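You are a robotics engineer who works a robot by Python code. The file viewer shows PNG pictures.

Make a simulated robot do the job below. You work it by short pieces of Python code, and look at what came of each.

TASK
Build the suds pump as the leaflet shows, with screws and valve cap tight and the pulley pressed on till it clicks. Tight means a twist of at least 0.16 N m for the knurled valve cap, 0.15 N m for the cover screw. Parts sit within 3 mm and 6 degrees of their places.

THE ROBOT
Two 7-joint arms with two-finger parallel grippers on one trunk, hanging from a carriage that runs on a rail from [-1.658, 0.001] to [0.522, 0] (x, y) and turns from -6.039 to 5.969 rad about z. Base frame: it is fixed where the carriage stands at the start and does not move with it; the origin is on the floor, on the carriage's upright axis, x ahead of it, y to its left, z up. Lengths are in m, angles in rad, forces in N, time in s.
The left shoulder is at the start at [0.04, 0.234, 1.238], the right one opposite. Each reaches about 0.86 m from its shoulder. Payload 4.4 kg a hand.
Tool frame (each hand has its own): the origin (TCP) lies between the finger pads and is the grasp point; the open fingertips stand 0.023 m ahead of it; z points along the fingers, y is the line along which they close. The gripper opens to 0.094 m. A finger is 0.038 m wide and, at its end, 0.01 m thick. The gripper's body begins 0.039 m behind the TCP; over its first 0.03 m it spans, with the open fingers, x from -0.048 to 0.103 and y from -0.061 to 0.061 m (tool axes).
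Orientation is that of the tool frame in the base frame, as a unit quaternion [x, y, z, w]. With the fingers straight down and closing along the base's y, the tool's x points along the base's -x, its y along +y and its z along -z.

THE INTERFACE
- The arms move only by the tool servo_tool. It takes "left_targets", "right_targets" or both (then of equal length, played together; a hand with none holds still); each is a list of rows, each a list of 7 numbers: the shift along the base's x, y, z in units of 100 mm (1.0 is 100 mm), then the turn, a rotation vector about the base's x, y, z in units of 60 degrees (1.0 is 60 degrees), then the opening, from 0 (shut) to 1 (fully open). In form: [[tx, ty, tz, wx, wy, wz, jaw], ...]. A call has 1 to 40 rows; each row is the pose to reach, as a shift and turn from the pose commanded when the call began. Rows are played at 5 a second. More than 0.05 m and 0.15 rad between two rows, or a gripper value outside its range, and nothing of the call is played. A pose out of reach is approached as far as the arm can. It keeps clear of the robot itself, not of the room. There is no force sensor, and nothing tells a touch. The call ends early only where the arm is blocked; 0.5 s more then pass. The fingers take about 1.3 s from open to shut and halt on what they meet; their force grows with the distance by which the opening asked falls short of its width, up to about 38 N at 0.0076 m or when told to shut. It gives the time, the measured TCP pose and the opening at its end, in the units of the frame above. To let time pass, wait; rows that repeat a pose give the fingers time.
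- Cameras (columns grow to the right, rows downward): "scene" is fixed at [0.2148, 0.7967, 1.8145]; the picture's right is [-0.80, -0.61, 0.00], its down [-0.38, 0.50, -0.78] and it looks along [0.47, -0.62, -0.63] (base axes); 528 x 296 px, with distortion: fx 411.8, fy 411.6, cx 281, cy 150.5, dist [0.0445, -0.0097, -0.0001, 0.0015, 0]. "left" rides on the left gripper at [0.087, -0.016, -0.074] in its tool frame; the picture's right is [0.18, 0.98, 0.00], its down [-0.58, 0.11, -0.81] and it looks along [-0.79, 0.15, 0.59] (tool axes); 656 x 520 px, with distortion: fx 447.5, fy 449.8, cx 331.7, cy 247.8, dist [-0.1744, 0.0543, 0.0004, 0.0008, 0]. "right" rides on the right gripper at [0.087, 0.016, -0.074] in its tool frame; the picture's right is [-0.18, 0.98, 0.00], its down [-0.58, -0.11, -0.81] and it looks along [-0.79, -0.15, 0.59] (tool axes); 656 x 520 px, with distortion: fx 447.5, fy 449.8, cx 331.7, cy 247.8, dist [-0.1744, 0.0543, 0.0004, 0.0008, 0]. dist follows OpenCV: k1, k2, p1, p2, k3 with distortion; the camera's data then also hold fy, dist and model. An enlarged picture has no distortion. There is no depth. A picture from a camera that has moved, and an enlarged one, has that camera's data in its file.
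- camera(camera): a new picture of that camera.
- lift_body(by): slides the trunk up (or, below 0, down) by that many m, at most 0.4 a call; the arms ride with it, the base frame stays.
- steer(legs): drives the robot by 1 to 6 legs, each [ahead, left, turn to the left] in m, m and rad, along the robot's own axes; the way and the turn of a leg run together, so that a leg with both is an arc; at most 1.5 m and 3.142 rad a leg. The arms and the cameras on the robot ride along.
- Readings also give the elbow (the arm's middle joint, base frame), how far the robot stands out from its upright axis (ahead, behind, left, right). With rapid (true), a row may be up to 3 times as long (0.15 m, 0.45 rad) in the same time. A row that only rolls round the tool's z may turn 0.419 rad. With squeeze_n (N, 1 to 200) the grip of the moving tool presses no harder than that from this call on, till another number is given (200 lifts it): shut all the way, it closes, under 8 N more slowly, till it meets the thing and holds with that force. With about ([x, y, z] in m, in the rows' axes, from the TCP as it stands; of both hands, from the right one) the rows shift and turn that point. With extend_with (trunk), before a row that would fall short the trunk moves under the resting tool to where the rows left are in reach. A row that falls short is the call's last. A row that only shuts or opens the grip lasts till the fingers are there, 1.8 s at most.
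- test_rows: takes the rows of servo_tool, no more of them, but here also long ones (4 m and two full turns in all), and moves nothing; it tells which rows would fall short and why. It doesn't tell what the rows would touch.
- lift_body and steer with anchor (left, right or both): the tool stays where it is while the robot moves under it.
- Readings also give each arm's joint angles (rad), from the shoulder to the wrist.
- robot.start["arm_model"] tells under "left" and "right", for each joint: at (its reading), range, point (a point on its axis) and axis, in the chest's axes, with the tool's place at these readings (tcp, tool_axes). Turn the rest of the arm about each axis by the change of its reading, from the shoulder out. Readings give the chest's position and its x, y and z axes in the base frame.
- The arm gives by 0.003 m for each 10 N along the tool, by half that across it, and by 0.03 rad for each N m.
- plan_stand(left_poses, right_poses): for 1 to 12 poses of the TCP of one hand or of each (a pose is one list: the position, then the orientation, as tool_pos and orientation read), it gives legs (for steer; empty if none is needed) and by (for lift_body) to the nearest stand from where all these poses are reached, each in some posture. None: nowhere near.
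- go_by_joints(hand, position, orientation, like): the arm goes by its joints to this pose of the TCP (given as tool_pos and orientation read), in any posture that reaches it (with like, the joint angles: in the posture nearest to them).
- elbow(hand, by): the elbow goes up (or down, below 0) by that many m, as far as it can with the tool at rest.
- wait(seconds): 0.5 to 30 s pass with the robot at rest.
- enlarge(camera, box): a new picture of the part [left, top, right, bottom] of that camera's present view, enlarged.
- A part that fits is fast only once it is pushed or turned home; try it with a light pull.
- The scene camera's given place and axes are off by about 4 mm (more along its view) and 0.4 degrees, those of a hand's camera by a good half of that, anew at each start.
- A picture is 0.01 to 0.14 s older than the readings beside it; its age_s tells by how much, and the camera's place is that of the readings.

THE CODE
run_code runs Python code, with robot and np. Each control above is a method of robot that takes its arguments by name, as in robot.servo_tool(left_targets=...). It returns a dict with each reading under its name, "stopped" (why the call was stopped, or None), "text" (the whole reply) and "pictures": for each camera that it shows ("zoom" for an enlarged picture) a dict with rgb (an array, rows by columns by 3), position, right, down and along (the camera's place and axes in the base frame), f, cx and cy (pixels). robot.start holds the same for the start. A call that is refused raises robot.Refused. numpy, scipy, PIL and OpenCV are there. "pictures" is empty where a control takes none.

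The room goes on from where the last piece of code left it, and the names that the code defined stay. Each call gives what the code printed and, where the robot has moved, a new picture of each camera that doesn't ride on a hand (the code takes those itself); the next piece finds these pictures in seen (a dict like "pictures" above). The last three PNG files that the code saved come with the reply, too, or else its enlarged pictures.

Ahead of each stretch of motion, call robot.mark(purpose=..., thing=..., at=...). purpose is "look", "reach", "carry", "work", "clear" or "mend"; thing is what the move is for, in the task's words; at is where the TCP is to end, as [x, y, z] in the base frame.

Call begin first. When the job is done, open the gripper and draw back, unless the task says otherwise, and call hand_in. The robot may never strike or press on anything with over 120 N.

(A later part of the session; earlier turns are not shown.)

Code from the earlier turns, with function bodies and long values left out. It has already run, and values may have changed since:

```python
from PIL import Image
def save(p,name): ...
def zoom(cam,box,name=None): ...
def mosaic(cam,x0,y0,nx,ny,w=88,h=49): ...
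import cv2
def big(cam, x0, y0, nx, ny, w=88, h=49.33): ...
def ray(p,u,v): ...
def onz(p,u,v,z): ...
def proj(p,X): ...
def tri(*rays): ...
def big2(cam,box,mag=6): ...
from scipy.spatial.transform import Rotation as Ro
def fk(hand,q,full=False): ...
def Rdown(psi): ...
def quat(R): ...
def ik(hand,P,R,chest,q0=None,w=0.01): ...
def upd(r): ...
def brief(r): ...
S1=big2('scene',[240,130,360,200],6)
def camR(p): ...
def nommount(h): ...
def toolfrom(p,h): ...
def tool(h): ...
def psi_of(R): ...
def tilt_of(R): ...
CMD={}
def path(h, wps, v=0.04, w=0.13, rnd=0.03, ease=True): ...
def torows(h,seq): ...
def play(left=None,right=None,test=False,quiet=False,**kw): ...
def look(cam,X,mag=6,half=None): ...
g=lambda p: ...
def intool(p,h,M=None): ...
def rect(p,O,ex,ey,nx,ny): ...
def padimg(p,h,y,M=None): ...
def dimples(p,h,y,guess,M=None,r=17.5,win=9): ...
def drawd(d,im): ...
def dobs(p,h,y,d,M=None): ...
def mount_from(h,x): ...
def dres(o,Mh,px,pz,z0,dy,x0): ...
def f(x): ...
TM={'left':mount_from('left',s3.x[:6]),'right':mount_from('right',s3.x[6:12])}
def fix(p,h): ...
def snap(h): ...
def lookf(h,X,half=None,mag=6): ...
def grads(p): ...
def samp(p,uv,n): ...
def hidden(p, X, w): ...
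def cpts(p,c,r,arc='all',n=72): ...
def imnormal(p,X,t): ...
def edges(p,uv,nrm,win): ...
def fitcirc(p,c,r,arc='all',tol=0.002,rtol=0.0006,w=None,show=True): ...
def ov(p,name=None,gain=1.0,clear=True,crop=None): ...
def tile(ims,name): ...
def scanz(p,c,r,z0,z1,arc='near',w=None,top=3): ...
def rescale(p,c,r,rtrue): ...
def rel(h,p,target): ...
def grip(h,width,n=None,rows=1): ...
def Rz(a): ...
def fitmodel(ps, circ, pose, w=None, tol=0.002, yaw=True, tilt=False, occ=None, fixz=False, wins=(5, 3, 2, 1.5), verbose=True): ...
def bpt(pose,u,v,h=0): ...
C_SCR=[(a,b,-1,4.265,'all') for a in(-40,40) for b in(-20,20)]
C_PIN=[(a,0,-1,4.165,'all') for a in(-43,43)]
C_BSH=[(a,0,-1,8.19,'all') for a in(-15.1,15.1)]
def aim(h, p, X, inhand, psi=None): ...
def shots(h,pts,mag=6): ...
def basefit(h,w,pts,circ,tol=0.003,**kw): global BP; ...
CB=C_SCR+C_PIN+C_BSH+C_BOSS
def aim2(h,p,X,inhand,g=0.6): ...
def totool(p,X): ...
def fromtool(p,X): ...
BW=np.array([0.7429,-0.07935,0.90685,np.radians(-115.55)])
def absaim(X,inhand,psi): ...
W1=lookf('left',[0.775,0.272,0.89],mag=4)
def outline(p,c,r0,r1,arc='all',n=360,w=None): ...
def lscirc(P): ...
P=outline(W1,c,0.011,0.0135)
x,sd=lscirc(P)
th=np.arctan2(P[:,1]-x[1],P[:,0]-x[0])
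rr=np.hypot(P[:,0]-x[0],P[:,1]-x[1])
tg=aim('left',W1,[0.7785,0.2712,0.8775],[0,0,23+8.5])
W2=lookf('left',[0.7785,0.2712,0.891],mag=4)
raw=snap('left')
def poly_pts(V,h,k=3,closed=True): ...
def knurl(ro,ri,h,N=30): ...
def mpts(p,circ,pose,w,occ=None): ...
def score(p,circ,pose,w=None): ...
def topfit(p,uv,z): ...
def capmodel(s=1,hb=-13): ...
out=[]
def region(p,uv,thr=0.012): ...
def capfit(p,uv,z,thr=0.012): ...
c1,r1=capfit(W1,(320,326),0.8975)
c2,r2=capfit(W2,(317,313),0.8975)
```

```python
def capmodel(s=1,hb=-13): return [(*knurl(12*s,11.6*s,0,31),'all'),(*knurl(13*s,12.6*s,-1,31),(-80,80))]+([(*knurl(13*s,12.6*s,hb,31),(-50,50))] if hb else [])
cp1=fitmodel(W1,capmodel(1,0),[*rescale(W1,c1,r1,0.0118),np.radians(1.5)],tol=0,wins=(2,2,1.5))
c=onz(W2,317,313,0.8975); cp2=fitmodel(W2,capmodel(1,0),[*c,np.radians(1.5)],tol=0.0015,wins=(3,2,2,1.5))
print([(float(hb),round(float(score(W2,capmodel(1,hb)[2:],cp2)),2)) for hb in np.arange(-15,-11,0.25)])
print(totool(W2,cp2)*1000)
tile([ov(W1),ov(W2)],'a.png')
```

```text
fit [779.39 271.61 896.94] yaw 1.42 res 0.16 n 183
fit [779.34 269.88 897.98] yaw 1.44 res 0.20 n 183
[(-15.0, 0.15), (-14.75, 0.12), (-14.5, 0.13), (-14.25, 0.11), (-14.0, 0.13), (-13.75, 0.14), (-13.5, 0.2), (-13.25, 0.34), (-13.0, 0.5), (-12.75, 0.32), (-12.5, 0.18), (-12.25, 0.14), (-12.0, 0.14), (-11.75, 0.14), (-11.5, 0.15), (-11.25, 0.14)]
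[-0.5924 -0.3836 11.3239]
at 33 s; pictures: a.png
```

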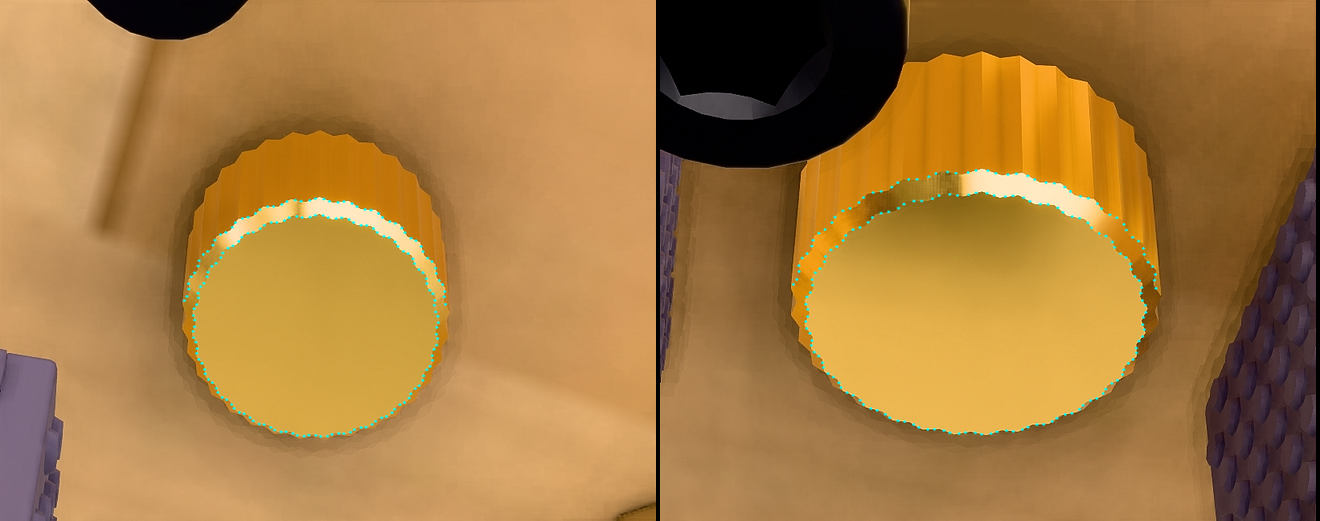

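```python
r=grip('left',0,20); w=r['left_gripper_width']
q=lookf('left',cp2[:3]-[0,0,0.006],mag=4); cp=fitmodel(q,capmodel(),cp2,w=w,tol=0.001); IH=totool(q,cp)*1000; print(IH); a=ov(q)
OFF={'left':np.array([0.003,-0.0005,-0.001]),'right':np.array([0.0004,0.0003,-0.0004])}   # reading minus command
def absaim(h,X,inhand,psi): return np.array(X)-Rdown(psi)@np.array(inhand)/1000-OFF[h]
robot.mark(purpose='carry',thing='valve cap',at=[0.707,-0.155,0.95])
P0=CMD['left'][0]; tg=absaim('left',bpt(BW,84,0,16+12),IH+[0,0,20],10)
sl=path('left',[(P0+[0,0,0.075],None,None),((0.755,0.17,1.02),None,None),((0.73,-0.02,1.02),None,None),(tg+[0,0.008,0.025],None,None),(tg,None,None)])
play(left=sl,test=True); r=play(left=sl)
raw=snap('left'); save(raw,'l.png'); Image.fromarray(a).save('a.png')
```

```text
left t 34.5 at [0.7778 0.2714 0.9109] err mm [2.85 0.05 0.5 ] psi 10.02 tilt [0.15 0.04] w 0.0248 q [0.468, 0.998, -1.395, 2.037, 0.667, -1.187, 1.347]
fit [779.19 270.97 898.24] yaw 1.21 res 0.47 n 181
[-1.2779 -0.6581 12.6954]
every row is in reach
left t 37.9 at [ 0.7033 -0.1543  0.9667] err mm [ 0.97 -0.05 -1.86] psi 10.04 tilt [ 0.14 -0.03] w 0.0248 q [0.559, -0.086, -1.602, 1.695, 0.567, -1.731, 1.887]
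at 38 s; pictures: scene, l.png, a.png
```

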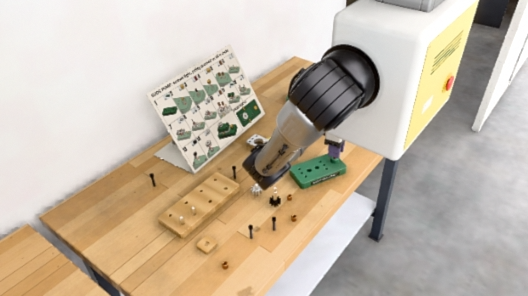

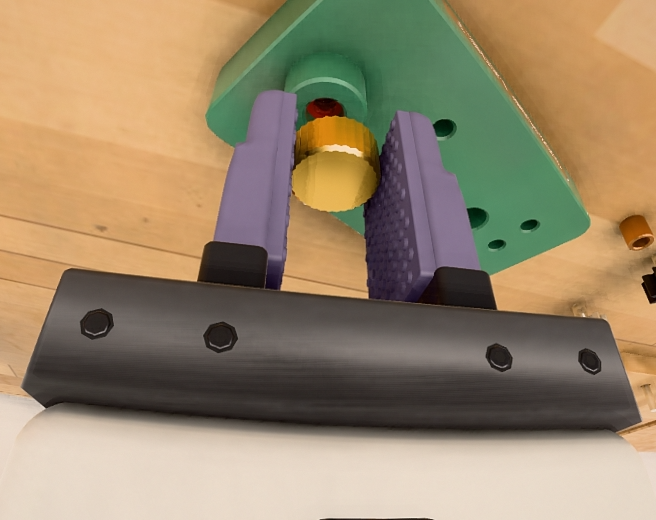

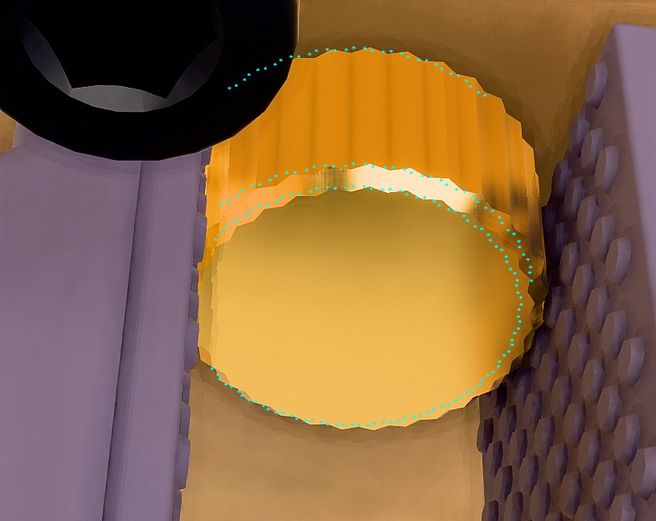

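```python
def fitcap(h,IH,w,guess=None,dx=0.0015):
    raw=snap(h); q=lookf(h,fromtool(raw,np.array(IH)+[0,0,6]),mag=4); c=fromtool(q,IH) if guess is None else guess; M=capmodel(); res=[]
    for a in np.radians(np.arange(0,11.6,1.45)):
        ps_=fitmodel(q,M,[*c,a],w=w,tol=dx,verbose=False,wins=(3,2,1.5)); res.append((score(q,M,ps_,w),ps_))
    q['_ov']=[]; ps_=fitmodel(q,M,max(res,key=lambda a:a[0])[1],w=w,tol=0,wins=(1.5,),tilt=False)
    print('cap in tool',totool(q,ps_)*1000,'angle in tool %.2f'%((np.degrees(ps_[3])-psi_of(q['toolR']))%(360/31)),'score %.2f'%max(a[0] for a in res)); return q,ps_
q,cp=fitcap('left',[-0.6,0,12],w); IH=totool(q,cp)*1000
def capocc(p,X,IH_=None):
    Xt=(X-p['toolP'])@p['toolR']*1000; c=TM[p['cam']][1]*1000; hid=np.zeros(len(X),bool)
    for z in np.arange(IH[2],IH[2]+14.1,1):
        s=(z-c[2])/(Xt[:,2]-c[2]); Y=c+(Xt-c)*s[:,None]; hid|=(np.hypot(Y[:,0]-IH[0],Y[:,1]-IH[1])<13.5)&(s<1)
    return hid
BP=BW.copy(); ps=basefit('left',w,[(84,0,12),(40,-20),(-15,0),(-42,-10)],CB,occ=capocc,tol=0.004); print(totool(ps[0],bpt(BP,84,0,16))*1000)
SC=lookf('scene',bpt(BP,84,0,20))
tile([ov(q),ov(ps[0]),SC['rgb']],'a.png'); tile([ov(p) for p in ps[1:]],'b.png')
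```

```text
fit [ 703.89 -154.18  954.8 ] yaw 12.94 res 0.19 n 189
cap in tool [-0.6043 -0.0229 11.8883] angle in tool 2.90 score 0.60
fit [743.33 -80.55 906.13] yaw -115.70 res 0.18 n 327
[-3.141  -2.5507 44.5627]
at 38 s; pictures: a.png, b.png
```

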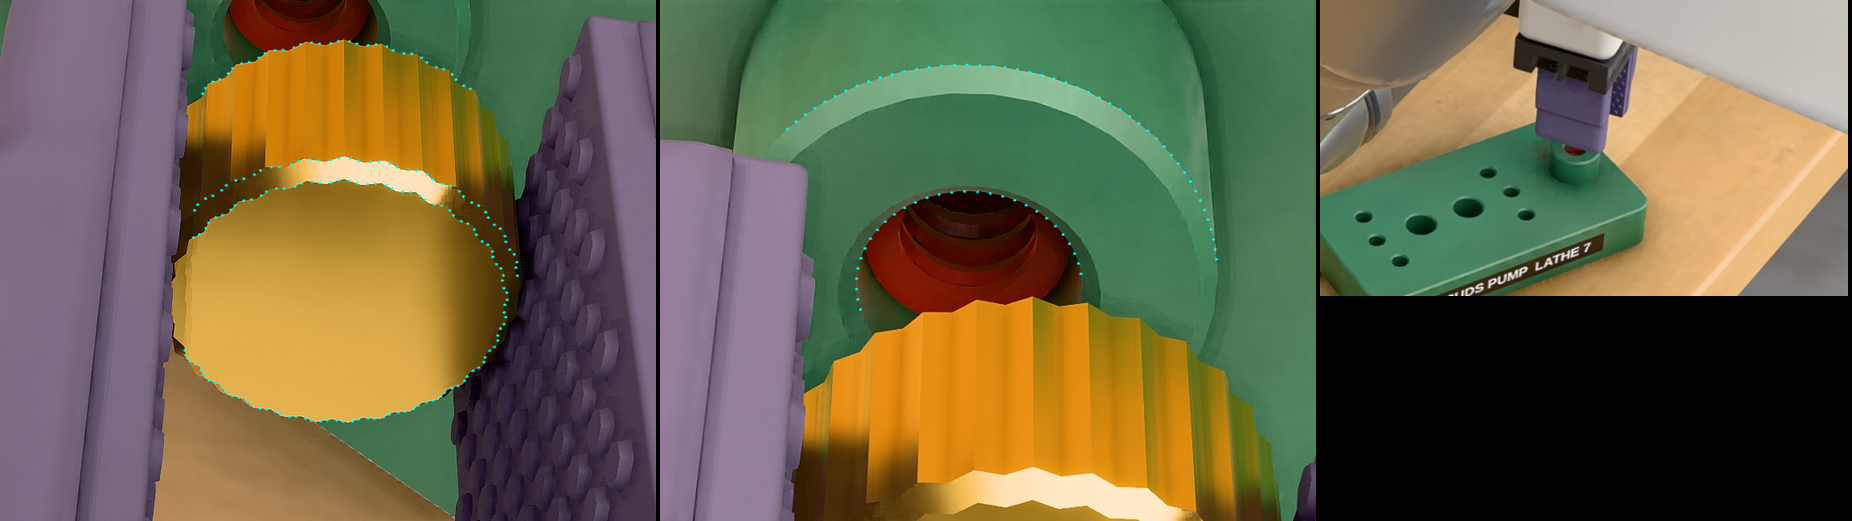

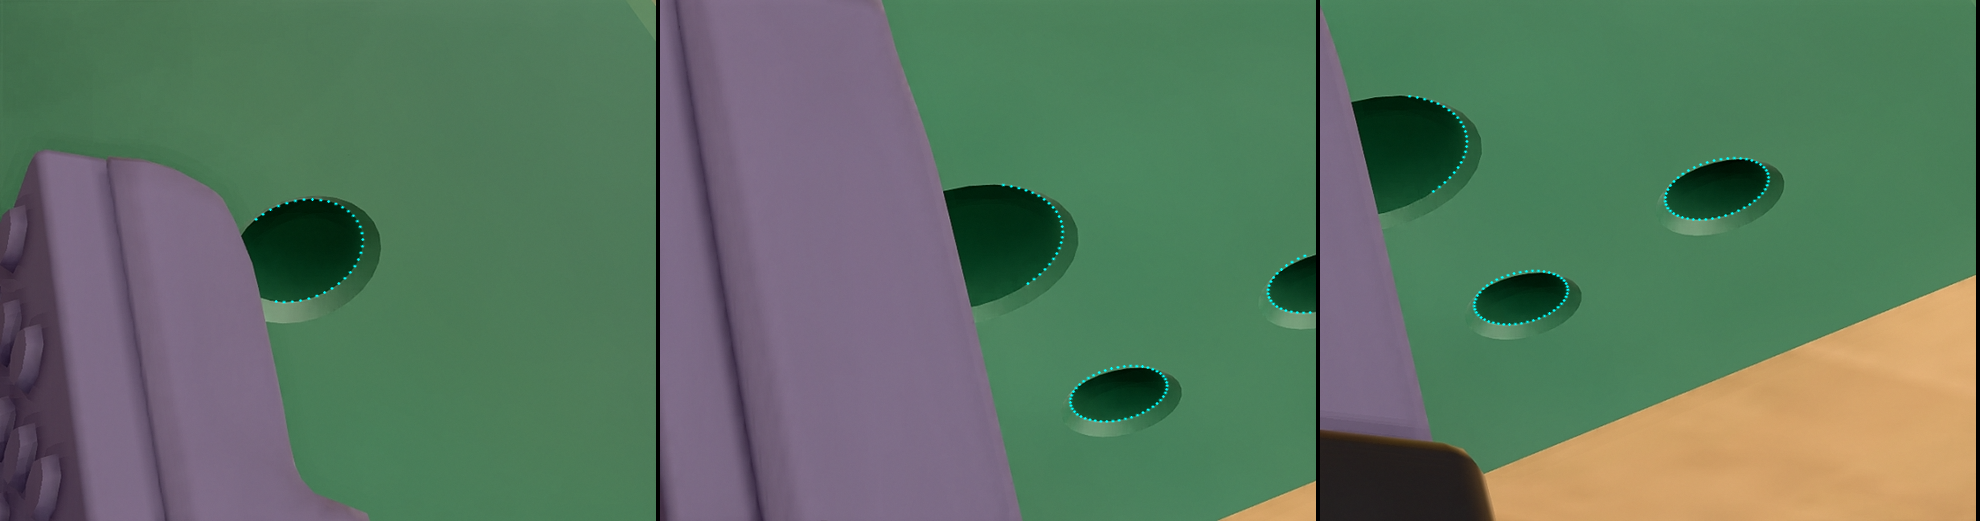

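```python
PL=[(84,0,12),(40,-20),(-42,-10)]
tg=aim2('left',ps[0],bpt(BP,84,0,16),[IH[0],0,33.5],1.0)
r=play(left=path('left',[(tg+[0,0,0.003],None,None),(tg,None,None)],v=0.008))
ps=basefit('left',w,PL,CB,occ=capocc,tol=0.003); e=totool(ps[0],bpt(BP,84,0,16))*1000; print(e)
assert np.hypot(e[0]-IH[0],e[1])<1.2
tg=aim2('left',ps[0],bpt(BP,84,0,16),[IH[0],0,28.0],0.7)
r=play(left=path('left',[(tg,None,None)],v=0.003))
ps=basefit('left',w,PL,CB,occ=capocc,tol=0.003); e=totool(ps[0],bpt(BP,84,0,16))*1000; print(e)
q,cp=fitcap('left',IH,w)
SC=lookf('scene',bpt(BP,84,0,20))
tile([ov(q),ov(ps[0]),SC['rgb']],'a.png')
```

```text
left t 39.0 at [ 0.7077 -0.1572  0.9563] err mm [ 2.39 -0.94 -1.22] psi 10.10 tilt [0.08 0.1 ] w 0.0248 q [0.553, -0.093, -1.606, 1.653, 0.56, -1.702, 1.869]
fit [744.22 -80.7  906.83] yaw -115.52 res 0.17 n 232
[-0.4362  0.591  33.4475]
left t 39.9 at [ 0.7072 -0.1562  0.955 ] err mm [ 2.16 -0.29  2.97] psi 9.99 tilt [ 0.1  -0.06] w 0.0248 q [0.562, -0.089, -1.618, 1.651, 0.567, -1.688, 1.878]
fit [743.99 -80.4  907.53] yaw -115.64 res 0.16 n 218
[-0.3593  0.0288 31.4772]
fit [ 707.59 -156.17  942.92] yaw 11.55 res 0.16 n 190
cap in tool [-0.3273 -0.0316 12.0853] angle in tool 1.56 score 0.62
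at 40 s; pictures: scene, a.png
```

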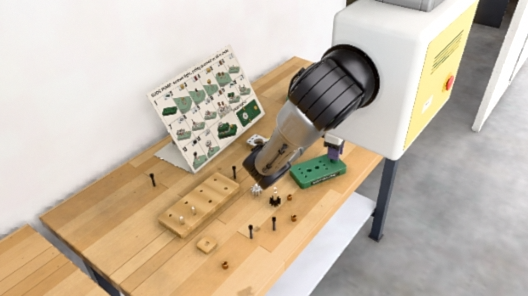

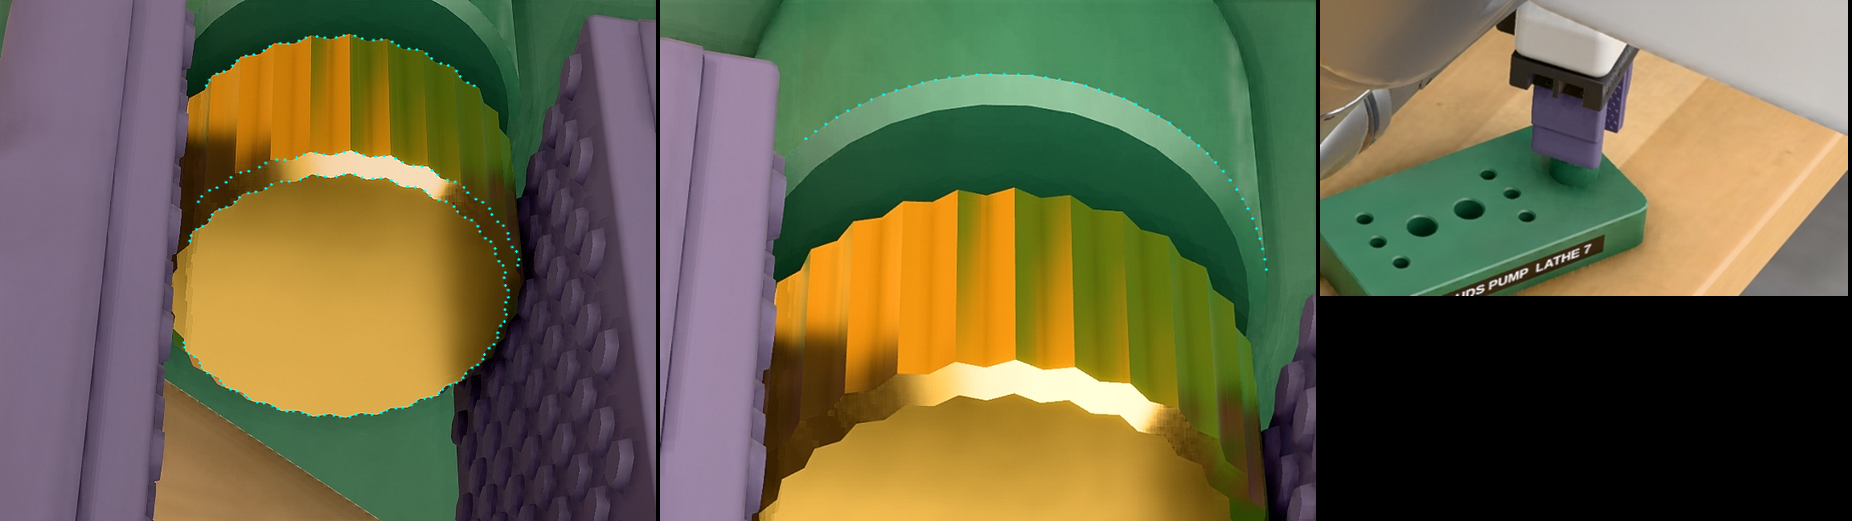

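```python
def turn(h,dpsi,dz=0,pivot=(0,0),step=0.3,dxy=(0,0),jaw=None):
    P0,R0,j=CMD[h]; pv=np.array([pivot[0],pivot[1],0])/1000; A=P0+R0@pv
    N=max(1,int(np.ceil(abs(np.radians(dpsi))/step+ (1.0 if abs(dpsi)>25 else 0)))); wt=np.ones(N)
    if N>=3: wt[0]=0.55; wt[-1]=0.5
    out=[]
    for s in np.cumsum(wt)/wt.sum():
        R=Rz(np.radians(dpsi)*s)@R0; out.append((A+np.array([dxy[0],dxy[1],dz])*s-R@pv,R,j if jaw is None else jaw))
    return out
robot.mark(purpose='work',thing='valve cap',at=[0.707,-0.155,0.95])
IH=totool(q,cp)*1000
r=play(left=turn('left',-120,dz=0.0008,pivot=IH[:2]))
PL2=[(84,0,12),(40,-20),(40,20),(43,0),(15,0),(-15,0),(-42,-10),(-42,10)]
ps=basefit('left',w,PL2,CB,occ=capocc,tol=0.003); e=totool(ps[0],bpt(BP,84,0,16))*1000; print(e)
q,cp=fitcap('left',IH,w); print('gap',(cp[2]-BP[2])*1000-30)
SC=lookf('scene',bpt(BP,84,0,20))
tile([ov(q),snap('left')['rgb'],SC['rgb']],'a.png')
```

```text
left t 41.9 at [ 0.7076 -0.1568  0.9529] err mm [ 2.05 -1.28  0.04] psi -110.07 tilt [-0.25 -0.14] w 0.0248 q [0.967, -0.187, -2.007, 1.651, 0.942, -1.358, 0.12]
fit [743.32 -82.23 904.74] yaw -115.40 res 0.28 n 73
[-1.1672  0.2407 32.1513]
fit [ 707.39 -157.26  940.73] yaw 7.68 res 0.16 n 190
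cap in tool [-0.4167 -0.0205 12.1605] angle in tool 1.63 score 0.57
gap 5.988465743602262
at 42 s; pictures: scene, a.png
```

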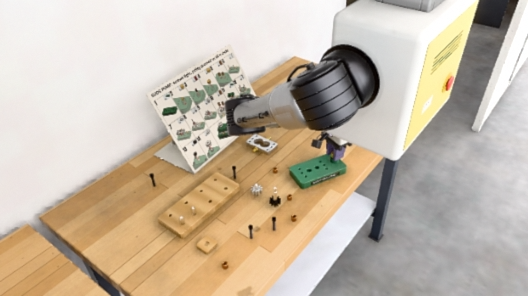

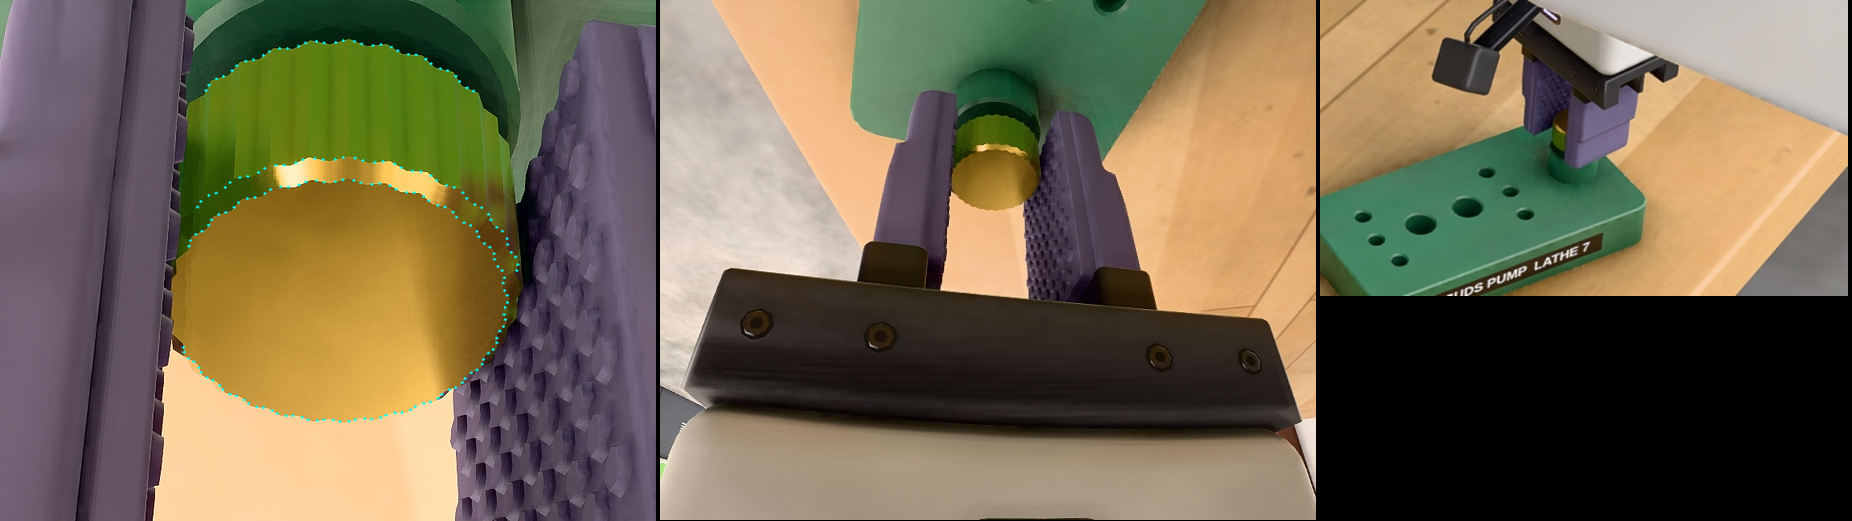

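```python
def capgap(h,cp,w):
    q2=lookf(h,cp[:3]-[0,0,0.019],mag=4)
    a=scanz(q2,cp,0.014,cp[2]-0.0235,cp[2]-0.0138,(-45,45),w=w,top=3); b=scanz(q2,cp,0.014,cp[2]-0.038,cp[2]-0.029,(-45,45),w=w,top=2)
    print('gap by rim',[(round((cp[2]-z)*1000-15,2),s) for z,s in a],'by foot',[(round((cp[2]-z)*1000-30,2),s) for z,s in b]); return q2
q2=capgap('left',cp,w)
# scene-camera model of the base, for watching it
SB=fitmodel(S1,C_SCR+C_PIN+C_BSH,[0.7485,-0.081,0.905,BW[3]],tol=0.003,wins=(2,1.5,1.5),fixz=True)
def scenebase(circ=None,quiet=False):
    q=lookf('scene',bpt(SB,10,0,0)); return q,fitmodel(q,circ or C_SCR+C_PIN+C_BSH,SB,tol=0.003,wins=(2,1.5,1.5),fixz=True)
qs,sb=scenebase()
tile([q2['rgb'],ov(qs)],'a.png')
```

```text
gap by rim [(np.float64(2.24), 0.441), (np.float64(4.78), 0.409), (np.float64(0.98), 0.13)] by foot [(np.float64(4.72), 0.106), (np.float64(4.16), 0.095)]
fit [750.36 -82.58 905.  ] yaw -115.20 res 0.41 n 438
fit [750.38 -82.78 905.  ] yaw -115.17 res 0.40 n 438
at 42 s; pictures: a.png
```

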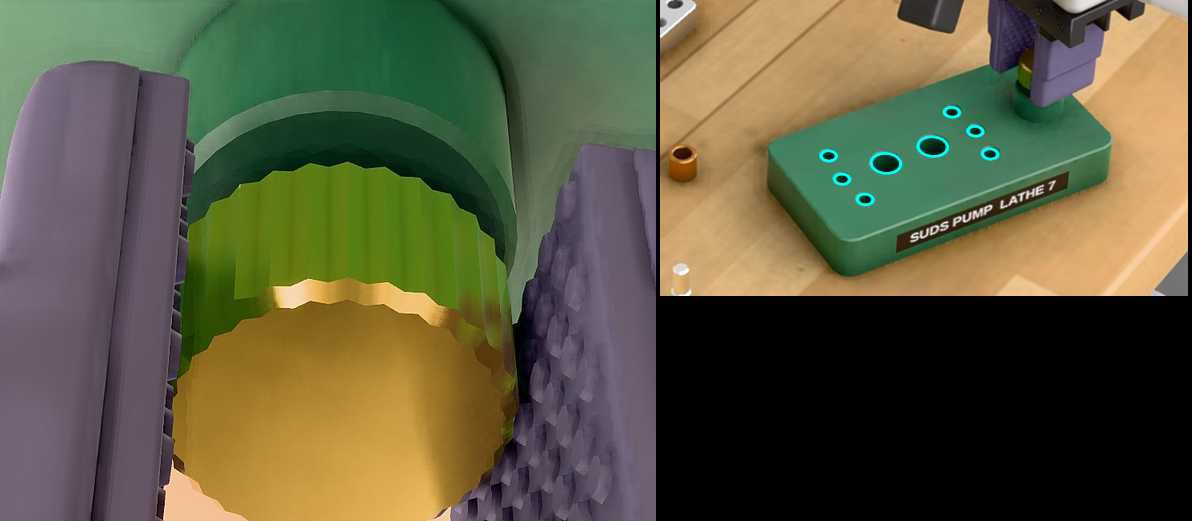

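```python
sq=turn('left',-170,dz=-0.0008,pivot=IH[:2]); play(left=sq,test=True)
r=play(left=sq); print([l for l in r['text'].split('\n') if 'allow' in l])
q,cp=fitcap('left',IH,w); q2=capgap('left',cp,w); qs,sb=scenebase()
tile([q2['rgb'],ov(qs),snap('scene')['rgb']],'a.png')
```

```text
every row is in reach
left t 44.4 at [ 0.7059 -0.1558  0.952 ] err mm [ 0.62  0.4  -0.08] psi 79.96 tilt [0.05 0.3 ] w 0.0248 q [1.08, -0.253, -2.119, 1.646, 1.037, -1.244, -2.765]
["left joints allow a turn about the tool's z of: [0.349, -4.538]"]
fit [ 706.04 -155.39  939.9 ] yaw 11.85 res 0.16 n 190
cap in tool [-0.3313 -0.0308 12.0581] angle in tool 1.57 score 0.57
gap by rim [(np.float64(1.38), 0.542), (np.float64(3.88), 0.295), (np.float64(0.34), 0.175)] by foot [(np.float64(2.8), 0.109), (np.float64(2.72), 0.109)]
fit [750.37 -82.76 905.  ] yaw -115.16 res 0.42 n 438
at 44 s; pictures: scene, a.png
```

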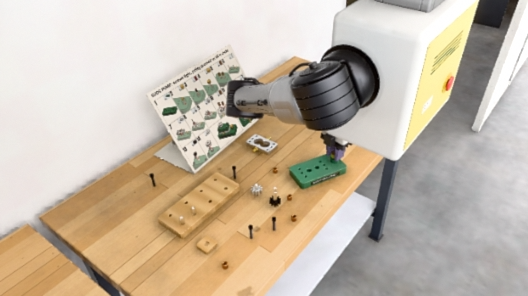

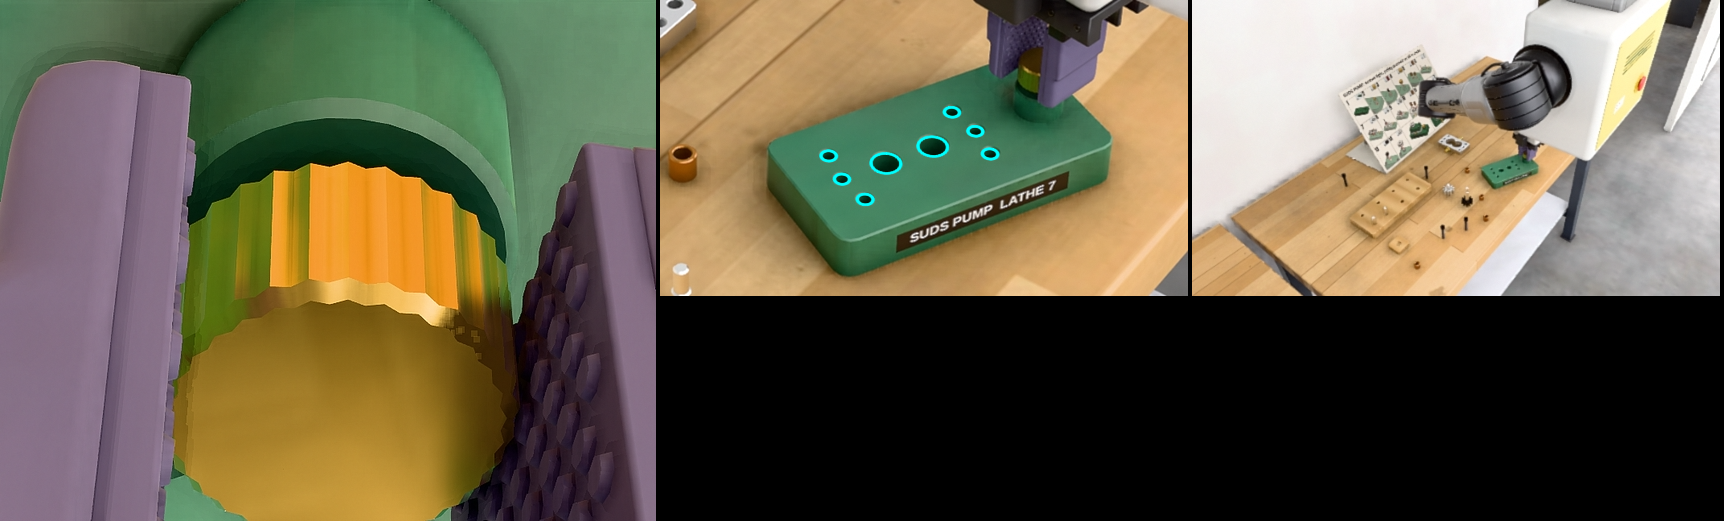

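```python
def hold(h,width,n=1,dz=0): return [(CMD[h][0]+[0,0,dz],CMD[h][1],min(1,width/0.094))]*n
def seq_after(h,seq,fn):
    old=CMD[h]; CMD[h]=list(seq[-1]); out=fn(); CMD[h]=old; return seq+out
R=CMD['left'][1]; d=R@np.array([IH[0],0,0])/1000
sq=hold('left',0.036,2,dz=0.001)
sq=seq_after('left',sq,lambda:turn('left',330,dz=0.001,dxy=d[:2],step=0.41))
play(left=sq,test=True)
r=play(left=sq); print([l for l in r['text'].split('\n') if 'allow' in l])
q,cp=fitcap('left',[0,0,12],r['left_gripper_width'])
```

```text
left hand would fall short: row 11, 12, 13, 14, 15, 16, 17, 18 (row 11: joint 2, 7 at its end (1 is at the shoulder); short by 0.001 m and 2.618 rad; another posture of the arm reaches the last pose; with extend_with the robot looks for a place from which the rows are in reach)
left t 48.4 at [ 0.7075 -0.1541  0.9531] err mm [ 2.16  1.73 -0.92] psi 50.17 tilt [0.07 0.05] w 0.0359 q [0.155, -0.148, -1.223, 1.651, 0.096, -1.841, 2.131]
["left joints allow a turn about the tool's z of: [6.109, 0.0]"]
fit [ 707.68 -154.84  940.46] yaw -0.16 res 0.16 n 216
cap in tool [ 0.4775 -0.5633 12.668 ] angle in tool 7.74 score 0.65
at 48 s; pictures: scene, 400_zoom.png
```

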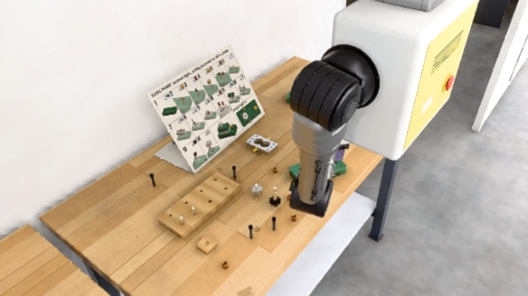

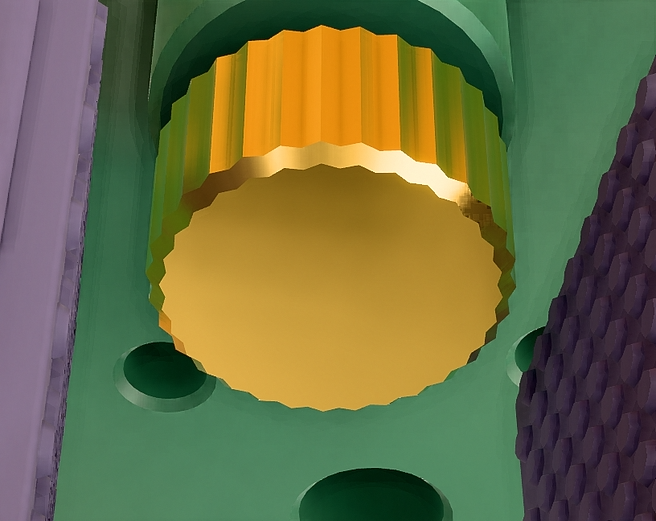

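```python
def torows(h,seq):
    P0,R0,_=CMD[h]; rows=[]; prev=np.zeros(3)
    for p,R,j in seq:
        v=Ro.from_matrix(R@R0.T).as_rotvec(); a=np.linalg.norm(v)
        if a>1e-6:
            v=min([v/a*(a+2*np.pi*k) for k in(-1,0,1)],key=lambda x:np.linalg.norm(x-prev))
        prev=v; rows.append([*map(float,(p-P0)*10),*map(float,v/(np.pi/3)),float(np.clip(j,0,1))])
    return rows
e=totool(q,cp)*1000
d=CMD['left'][1]@np.array([e[0],e[1],0])/1000*0.6
r=play(left=[(CMD['left'][0]+d,CMD['left'][1],0.030/0.094),(CMD['left'][0]+d,CMD['left'][1],0.0)],squeeze_n=20); print(r['left_gripper_width'])
q,cp=fitcap('left',[0,0,12.5],r['left_gripper_width']); IH=totool(q,cp)*1000
assert r['left_gripper_width']<0.0255
sq=turn('left',-330,dz=-0.0018,pivot=IH[:2],step=0.36); play(left=sq,test=True); r=play(left=sq)
q,cp=fitcap('left',IH,w); q2=capgap('left',cp,w); qs,sb=scenebase()
tile([q2['rgb'],ov(qs)],'a.png')
```

```text
left t 49.4 at [ 0.7067 -0.1559  0.9531] err mm [ 1.23  0.35 -0.95] psi 49.95 tilt [0.11 0.01] w 0.0246 q [0.155, -0.15, -1.223, 1.649, 0.098, -1.841, 2.124]
0.0246
fit [ 706.52 -156.23  940.66] yaw 11.40 res 0.14 n 188
cap in tool [ 0.3465 -0.0343 12.4345] angle in tool 7.90 score 0.61
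every row is in reach
left t 53.2 at [ 0.7065 -0.1552  0.9508] err mm [ 1.2   1.03 -1.4 ] psi 79.89 tilt [-0.07  0.35] w 0.0246 q [1.094, -0.262, -2.138, 1.641, 1.051, -1.222, -2.756]
fit [ 706.44 -155.46  938.49] yaw 7.05 res 0.18 n 190
cap in tool [ 0.3275 -0.0252 12.3521] angle in tool 8.45 score 0.58
gap by rim [(np.float64(-0.2), 0.548), (np.float64(2.3), 0.29), (np.float64(1.28), 0.081)] by foot [(np.float64(0.56), 0.159), (np.float64(0.88), 0.157)]
fit [750.38 -82.79 905.  ] yaw -115.16 res 0.40 n 438
at 53 s; pictures: scene, a.png
```

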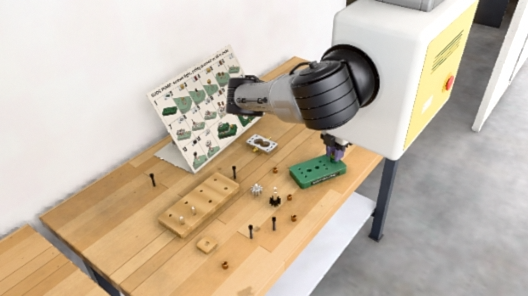

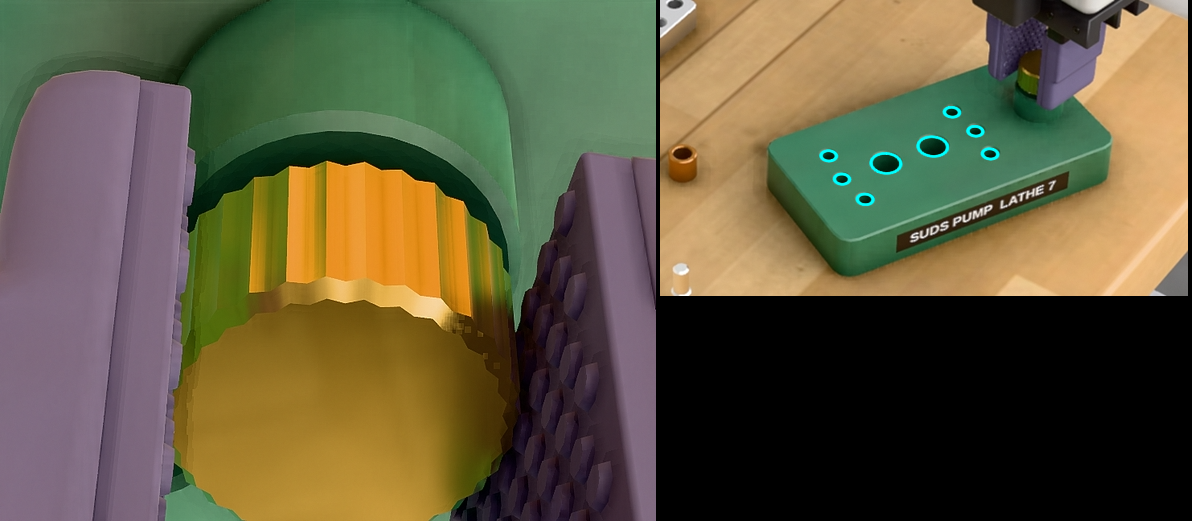

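```python
def regrip_cap(h,back,n=20):
    global q,cp,IH
    d=CMD[h][1]@np.array([IH[0],0,0])/1000
    sq=hold(h,0.036,2); sq=seq_after(h,sq,lambda:turn(h,back,dxy=d[:2],step=0.41))
    r=play(**{h:sq}); q,cp=fitcap(h,[0,0,12.3],r[h+'_gripper_width']); e=totool(q,cp)*1000
    assert np.hypot(e[0],e[1])<2
    d=CMD[h][1]@np.array([e[0]*0.6,e[1]*0.6,(e[2]-12.2)*0.6])/1000
    r=play(**{h:[(CMD[h][0]+d,CMD[h][1],0.030/0.094),(CMD[h][0]+d,CMD[h][1],0.0)]},squeeze_n=n)
    q,cp=fitcap(h,[0,0,12.3],r[h+'_gripper_width']); IH=totool(q,cp)*1000
regrip_cap('left',330)
r=play(left=turn('left',-330,dz=-0.0016,pivot=IH[:2],step=0.36))
q,cp=fitcap('left',IH,w); q2=capgap('left',cp,w); qs,sb=scenebase()
tile([q2['rgb'],ov(qs)],'a.png')
```

```text
left t 57.7 at [ 0.7063 -0.1558  0.9513] err mm [ 1.11  0.74 -0.92] psi 50.25 tilt [-0.23  0.07] w 0.0358 q [0.152, -0.154, -1.218, 1.641, 0.096, -1.838, 2.124]
fit [ 706.36 -155.28  939.01] yaw 6.86 res 0.16 n 217
cap in tool [-0.4656  0.2885 12.3086] angle in tool 3.06 score 0.64
left t 58.7 at [ 0.7071 -0.1559  0.9512] err mm [ 1.85  0.32 -0.98] psi 49.80 tilt [-0.17 -0.13] w 0.025 q [0.15, -0.152, -1.22, 1.644, 0.096, -1.834, 2.119]
fit [ 707.37 -155.67  938.98] yaw 6.85 res 0.18 n 192
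cap in tool [-0.4054 -0.0313 12.2201] angle in tool 3.50 score 0.61
left t 62.5 at [ 0.7073 -0.1564  0.9495] err mm [ 1.82 -0.06 -1.08] psi 79.67 tilt [0.04 0.19] w 0.0249 q [1.089, -0.262, -2.138, 1.637, 1.047, -1.222, -2.759]
fit [ 707.39 -155.98  937.36] yaw 1.80 res 0.16 n 190
cap in tool [-0.3978 -0.0294 12.1334] angle in tool 3.42 score 0.58
gap by rim [(np.float64(0.68), 0.279), (np.float64(-0.86), 0.084), (np.float64(-0.98), 0.084)] by foot [(np.float64(0.68), 0.271), (np.float64(0.12), 0.231)]
fit [750.39 -82.79 905.  ] yaw -115.17 res 0.40 n 438
at 62 s; pictures: scene, a.png
```

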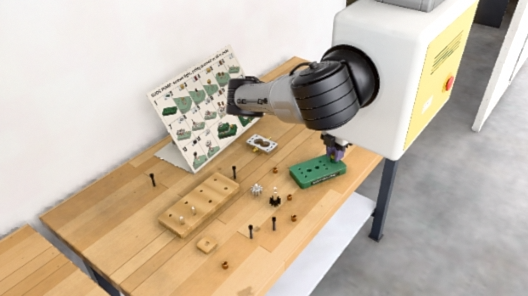

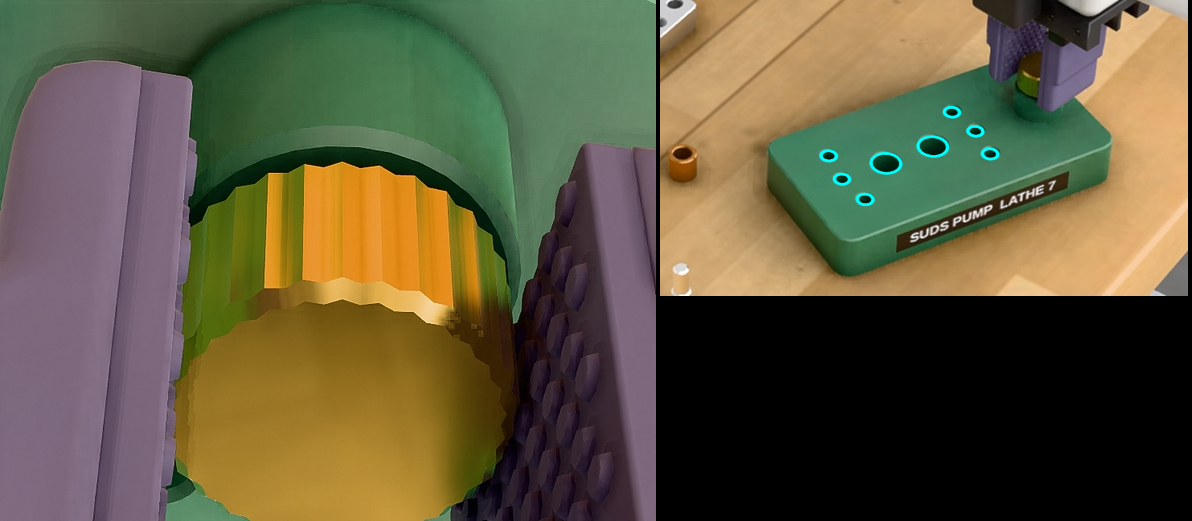

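```python
def cmdpsi(h): return psi_of(CMD[h][1])
def wrap(a,m=360): return (a+m/2)%m-m/2
regrip_cap('left',290)
def capstate():
    global q,cp,q2,qs
    q,cp=fitcap('left',IH,w,dx=0.0007); q2=capgap('left',cp,w); qs,sb=scenebase(); print('yaw lag %.2f'%wrap(psi_of(q['toolR'])-cmdpsi('left')),'base turned %.2f'%np.degrees(sb[3]-SB[3]))
r=play(left=turn('left',-125,dz=-0.0006,pivot=IH[:2],step=0.36)); capstate()
tile([q2['rgb'],ov(qs)],'a.png')
```

```text
left t 66.6 at [ 0.7064 -0.1565  0.9489] err mm [ 0.89 -0.54 -1.64] psi 10.18 tilt [0.08 0.03] w 0.0358 q [0.133, -0.159, -1.204, 1.637, 0.07, -1.833, 1.407]
fit [ 706.6  -156.21  937.46] yaw 1.91 res 0.21 n 217
cap in tool [-0.2162  0.2501 11.4749] angle in tool 3.35 score 0.68
left t 67.8 at [ 0.7067 -0.1561  0.9501] err mm [ 1.1  -0.35 -0.94] psi 10.14 tilt [0.07 0.12] w 0.025 q [0.134, -0.159, -1.204, 1.641, 0.07, -1.836, 1.405]
fit [ 706.87 -156.11  937.41] yaw 13.59 res 0.14 n 193
cap in tool [-0.1229 -0.0254 12.6694] angle in tool 3.46 score 0.62
left t 69.8 at [ 0.7068 -0.1572  0.9487] err mm [ 0.93 -1.55 -1.68] psi -114.75 tilt [-0.14 -0.19] w 0.025 q [0.639, -0.094, -1.696, 1.642, 0.648, -1.623, -0.23]
fit [ 706.61 -157.56  936.01] yaw 5.89 res 0.13 n 191
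cap in tool [-0.3057  0.0141 12.7257] angle in tool 4.51 score 0.59
gap by rim [(np.float64(0.1), 0.317), (np.float64(-0.66), 0.103), (np.float64(5.02), 0.097)] by foot [(np.float64(0.14), 0.347), (np.float64(-0.7), 0.261)]
fit [750.39 -82.79 905.  ] yaw -115.16 res 0.41 n 438
yaw lag 0.25 base turned 0.03
at 70 s; pictures: scene, a.png
```

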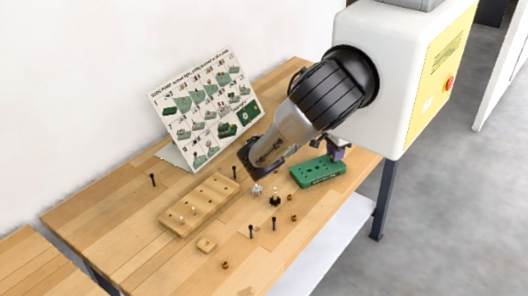

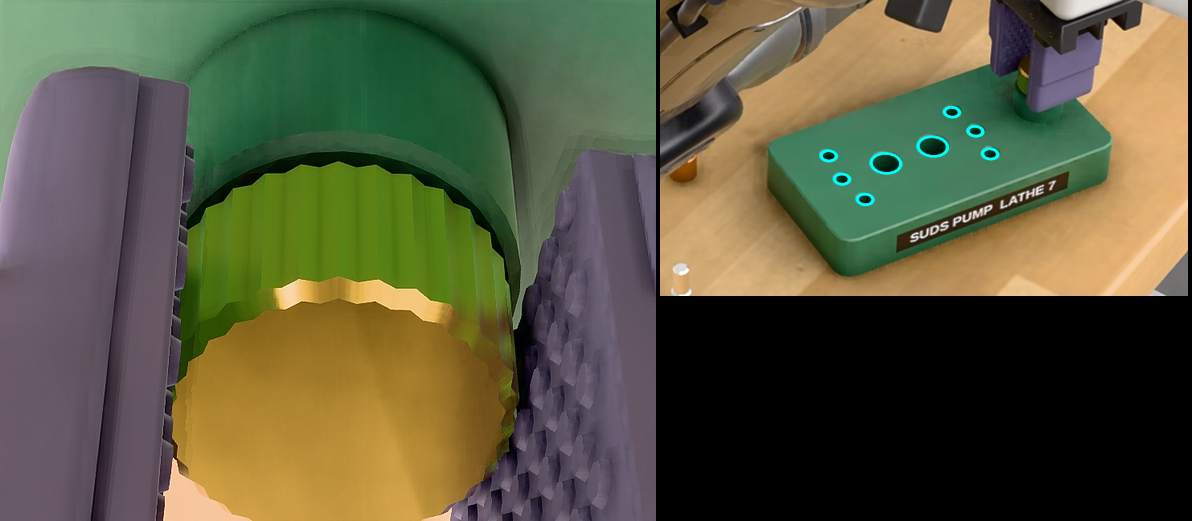

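```python
for i in range(3):
    r=play(left=turn('left',-15,dz=-0.00005,pivot=IH[:2],step=0.15)); a0=(np.degrees(cp[3])-psi_of(q['toolR']))
    capstate(); a1=(np.degrees(cp[3])-psi_of(q['toolR'])); sl=wrap(a1-a0,360/31); print('slip',sl)
    sb=fitmodel(qs,C_SCR+C_PIN+C_BSH,SB,tol=0.004,wins=(4,3,2,1.5),fixz=True,verbose=False)
    if abs(sl)>1.5 or abs(np.degrees(sb[3]-SB[3]))>0.5: break
tile([q2['rgb'],ov(qs)],'a.png')
```

```text
left t 71.2 at [ 0.708  -0.1569  0.9478] err mm [ 2.15 -1.14 -2.52] psi -129.87 tilt [-0.07 -0.06] w 0.0249 q [0.695, -0.101, -1.751, 1.641, 0.702, -1.585, -0.447]
fit [ 707.33 -157.6   935.25] yaw 6.39 res 0.18 n 190
cap in tool [-0.9839 -0.0337 12.5919] angle in tool 8.52 score 0.56
gap by rim [(np.float64(0.1), 0.324), (np.float64(-0.6), 0.093), (np.float64(4.64), 0.092)] by foot [(np.float64(0.16), 0.385), (np.float64(-0.5), 0.299)]
fit [750.39 -82.79 905.  ] yaw -115.16 res 0.40 n 438
yaw lag 0.13 base turned 0.03
slip 4.015738045392206
at 71 s; pictures: scene, a.png
```

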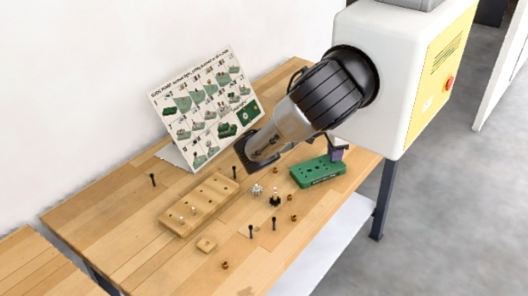

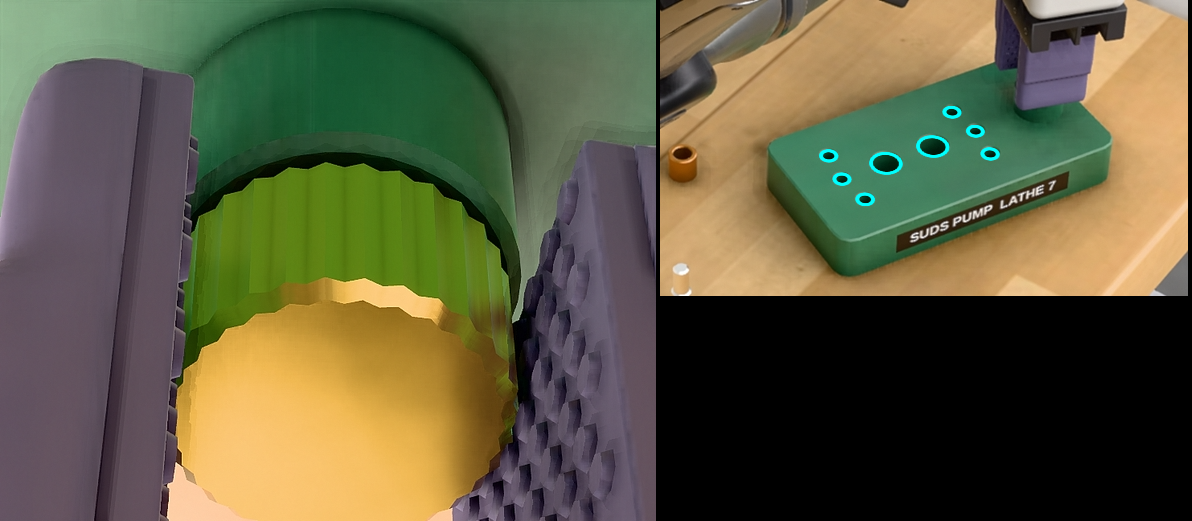

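```python
IH=totool(q,cp)*1000; a_before=np.degrees(cp[3])
r=play(left=hold('left',0,1)+turn('left',-8,pivot=IH[:2]*0.5,step=0.07),squeeze_n=30)
print(r['left_orientation'])
capstate(); print('cap turned',wrap(np.degrees(cp[3])-a_before,360/31))
tile([q2['rgb'],ov(qs)],'a.png')
```

```text
left t 72.2 at [ 0.7069 -0.1565  0.949 ] err mm [ 1.03 -0.69 -1.41] psi -137.26 tilt [0.04 0.01] w 0.0246 q [0.719, -0.108, -1.778, 1.641, 0.724, -1.569, -0.552]
[0.931, 0.365, 0.0, 0.0]
fit [ 706.58 -156.76  936.37] yaw 1.31 res 0.18 n 189
cap in tool [-0.4766 -0.0166 12.5867] angle in tool 10.83 score 0.58
gap by rim [(np.float64(0.08), 0.335), (np.float64(-0.7), 0.096), (np.float64(-0.64), 0.095)] by foot [(np.float64(0.1), 0.415), (np.float64(0.58), 0.308)]
fit [750.39 -82.78 905.  ] yaw -115.16 res 0.42 n 438
yaw lag 0.74 base turned 0.03
cap turned -5.077809000513991
at 72 s; pictures: scene, a.png
```

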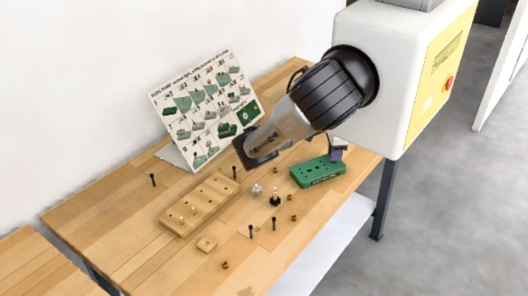

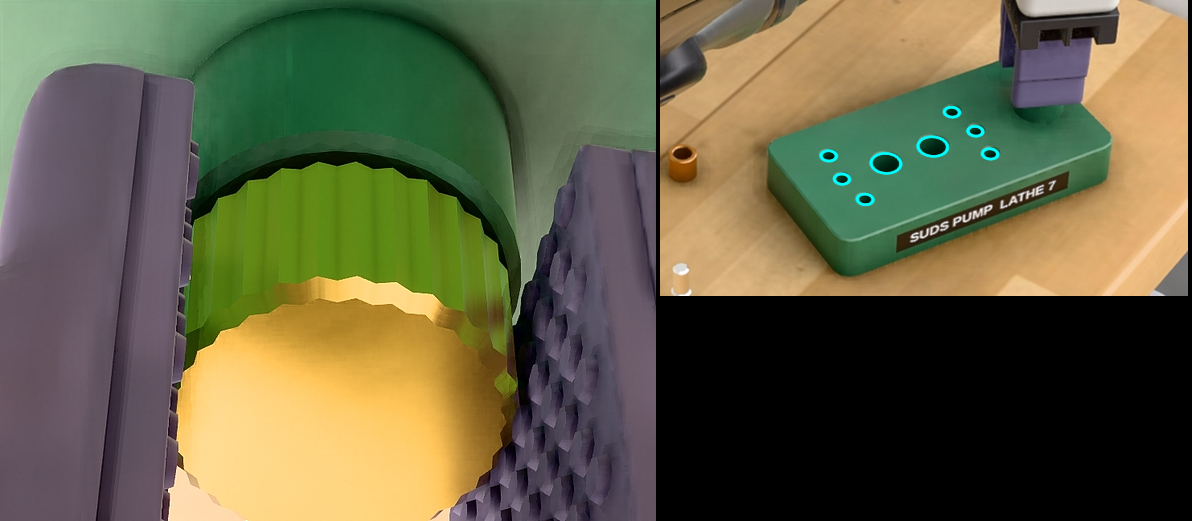

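```python
IH=totool(q,cp)*1000; a_before=np.degrees(cp[3])
r=play(left=turn('left',-8,pivot=IH[:2]*0.5,step=0.07))
print(r['left_orientation'])
capstate(); print('cap turned',wrap(np.degrees(cp[3])-a_before,360/31))
```

```text
left t 73.0 at [ 0.7073 -0.1557  0.9493] err mm [ 1.42  0.12 -1.07] psi -145.47 tilt [0.09 0.01] w 0.0247 q [0.749, -0.115, -1.806, 1.642, 0.747, -1.546, -0.667]
[0.955, 0.296, 0.001, 0.0]
fit [ 707.46 -155.61  936.78] yaw -0.40 res 0.15 n 191
cap in tool [ 0.1121  0.0131 12.5148] angle in tool 5.71 score 0.60
gap by rim [(np.float64(0.06), 0.336), (np.float64(-0.48), 0.094), (np.float64(2.62), 0.092)] by foot [(np.float64(0.16), 0.381), (np.float64(-0.7), 0.307)]
fit [750.38 -82.78 905.  ] yaw -115.18 res 0.41 n 438
yaw lag 0.53 base turned 0.01
cap turned -1.7173933080591386
at 73 s; pictures: scene, 482_zoom.png, 484_zoom.png, 486_zoom.png
```

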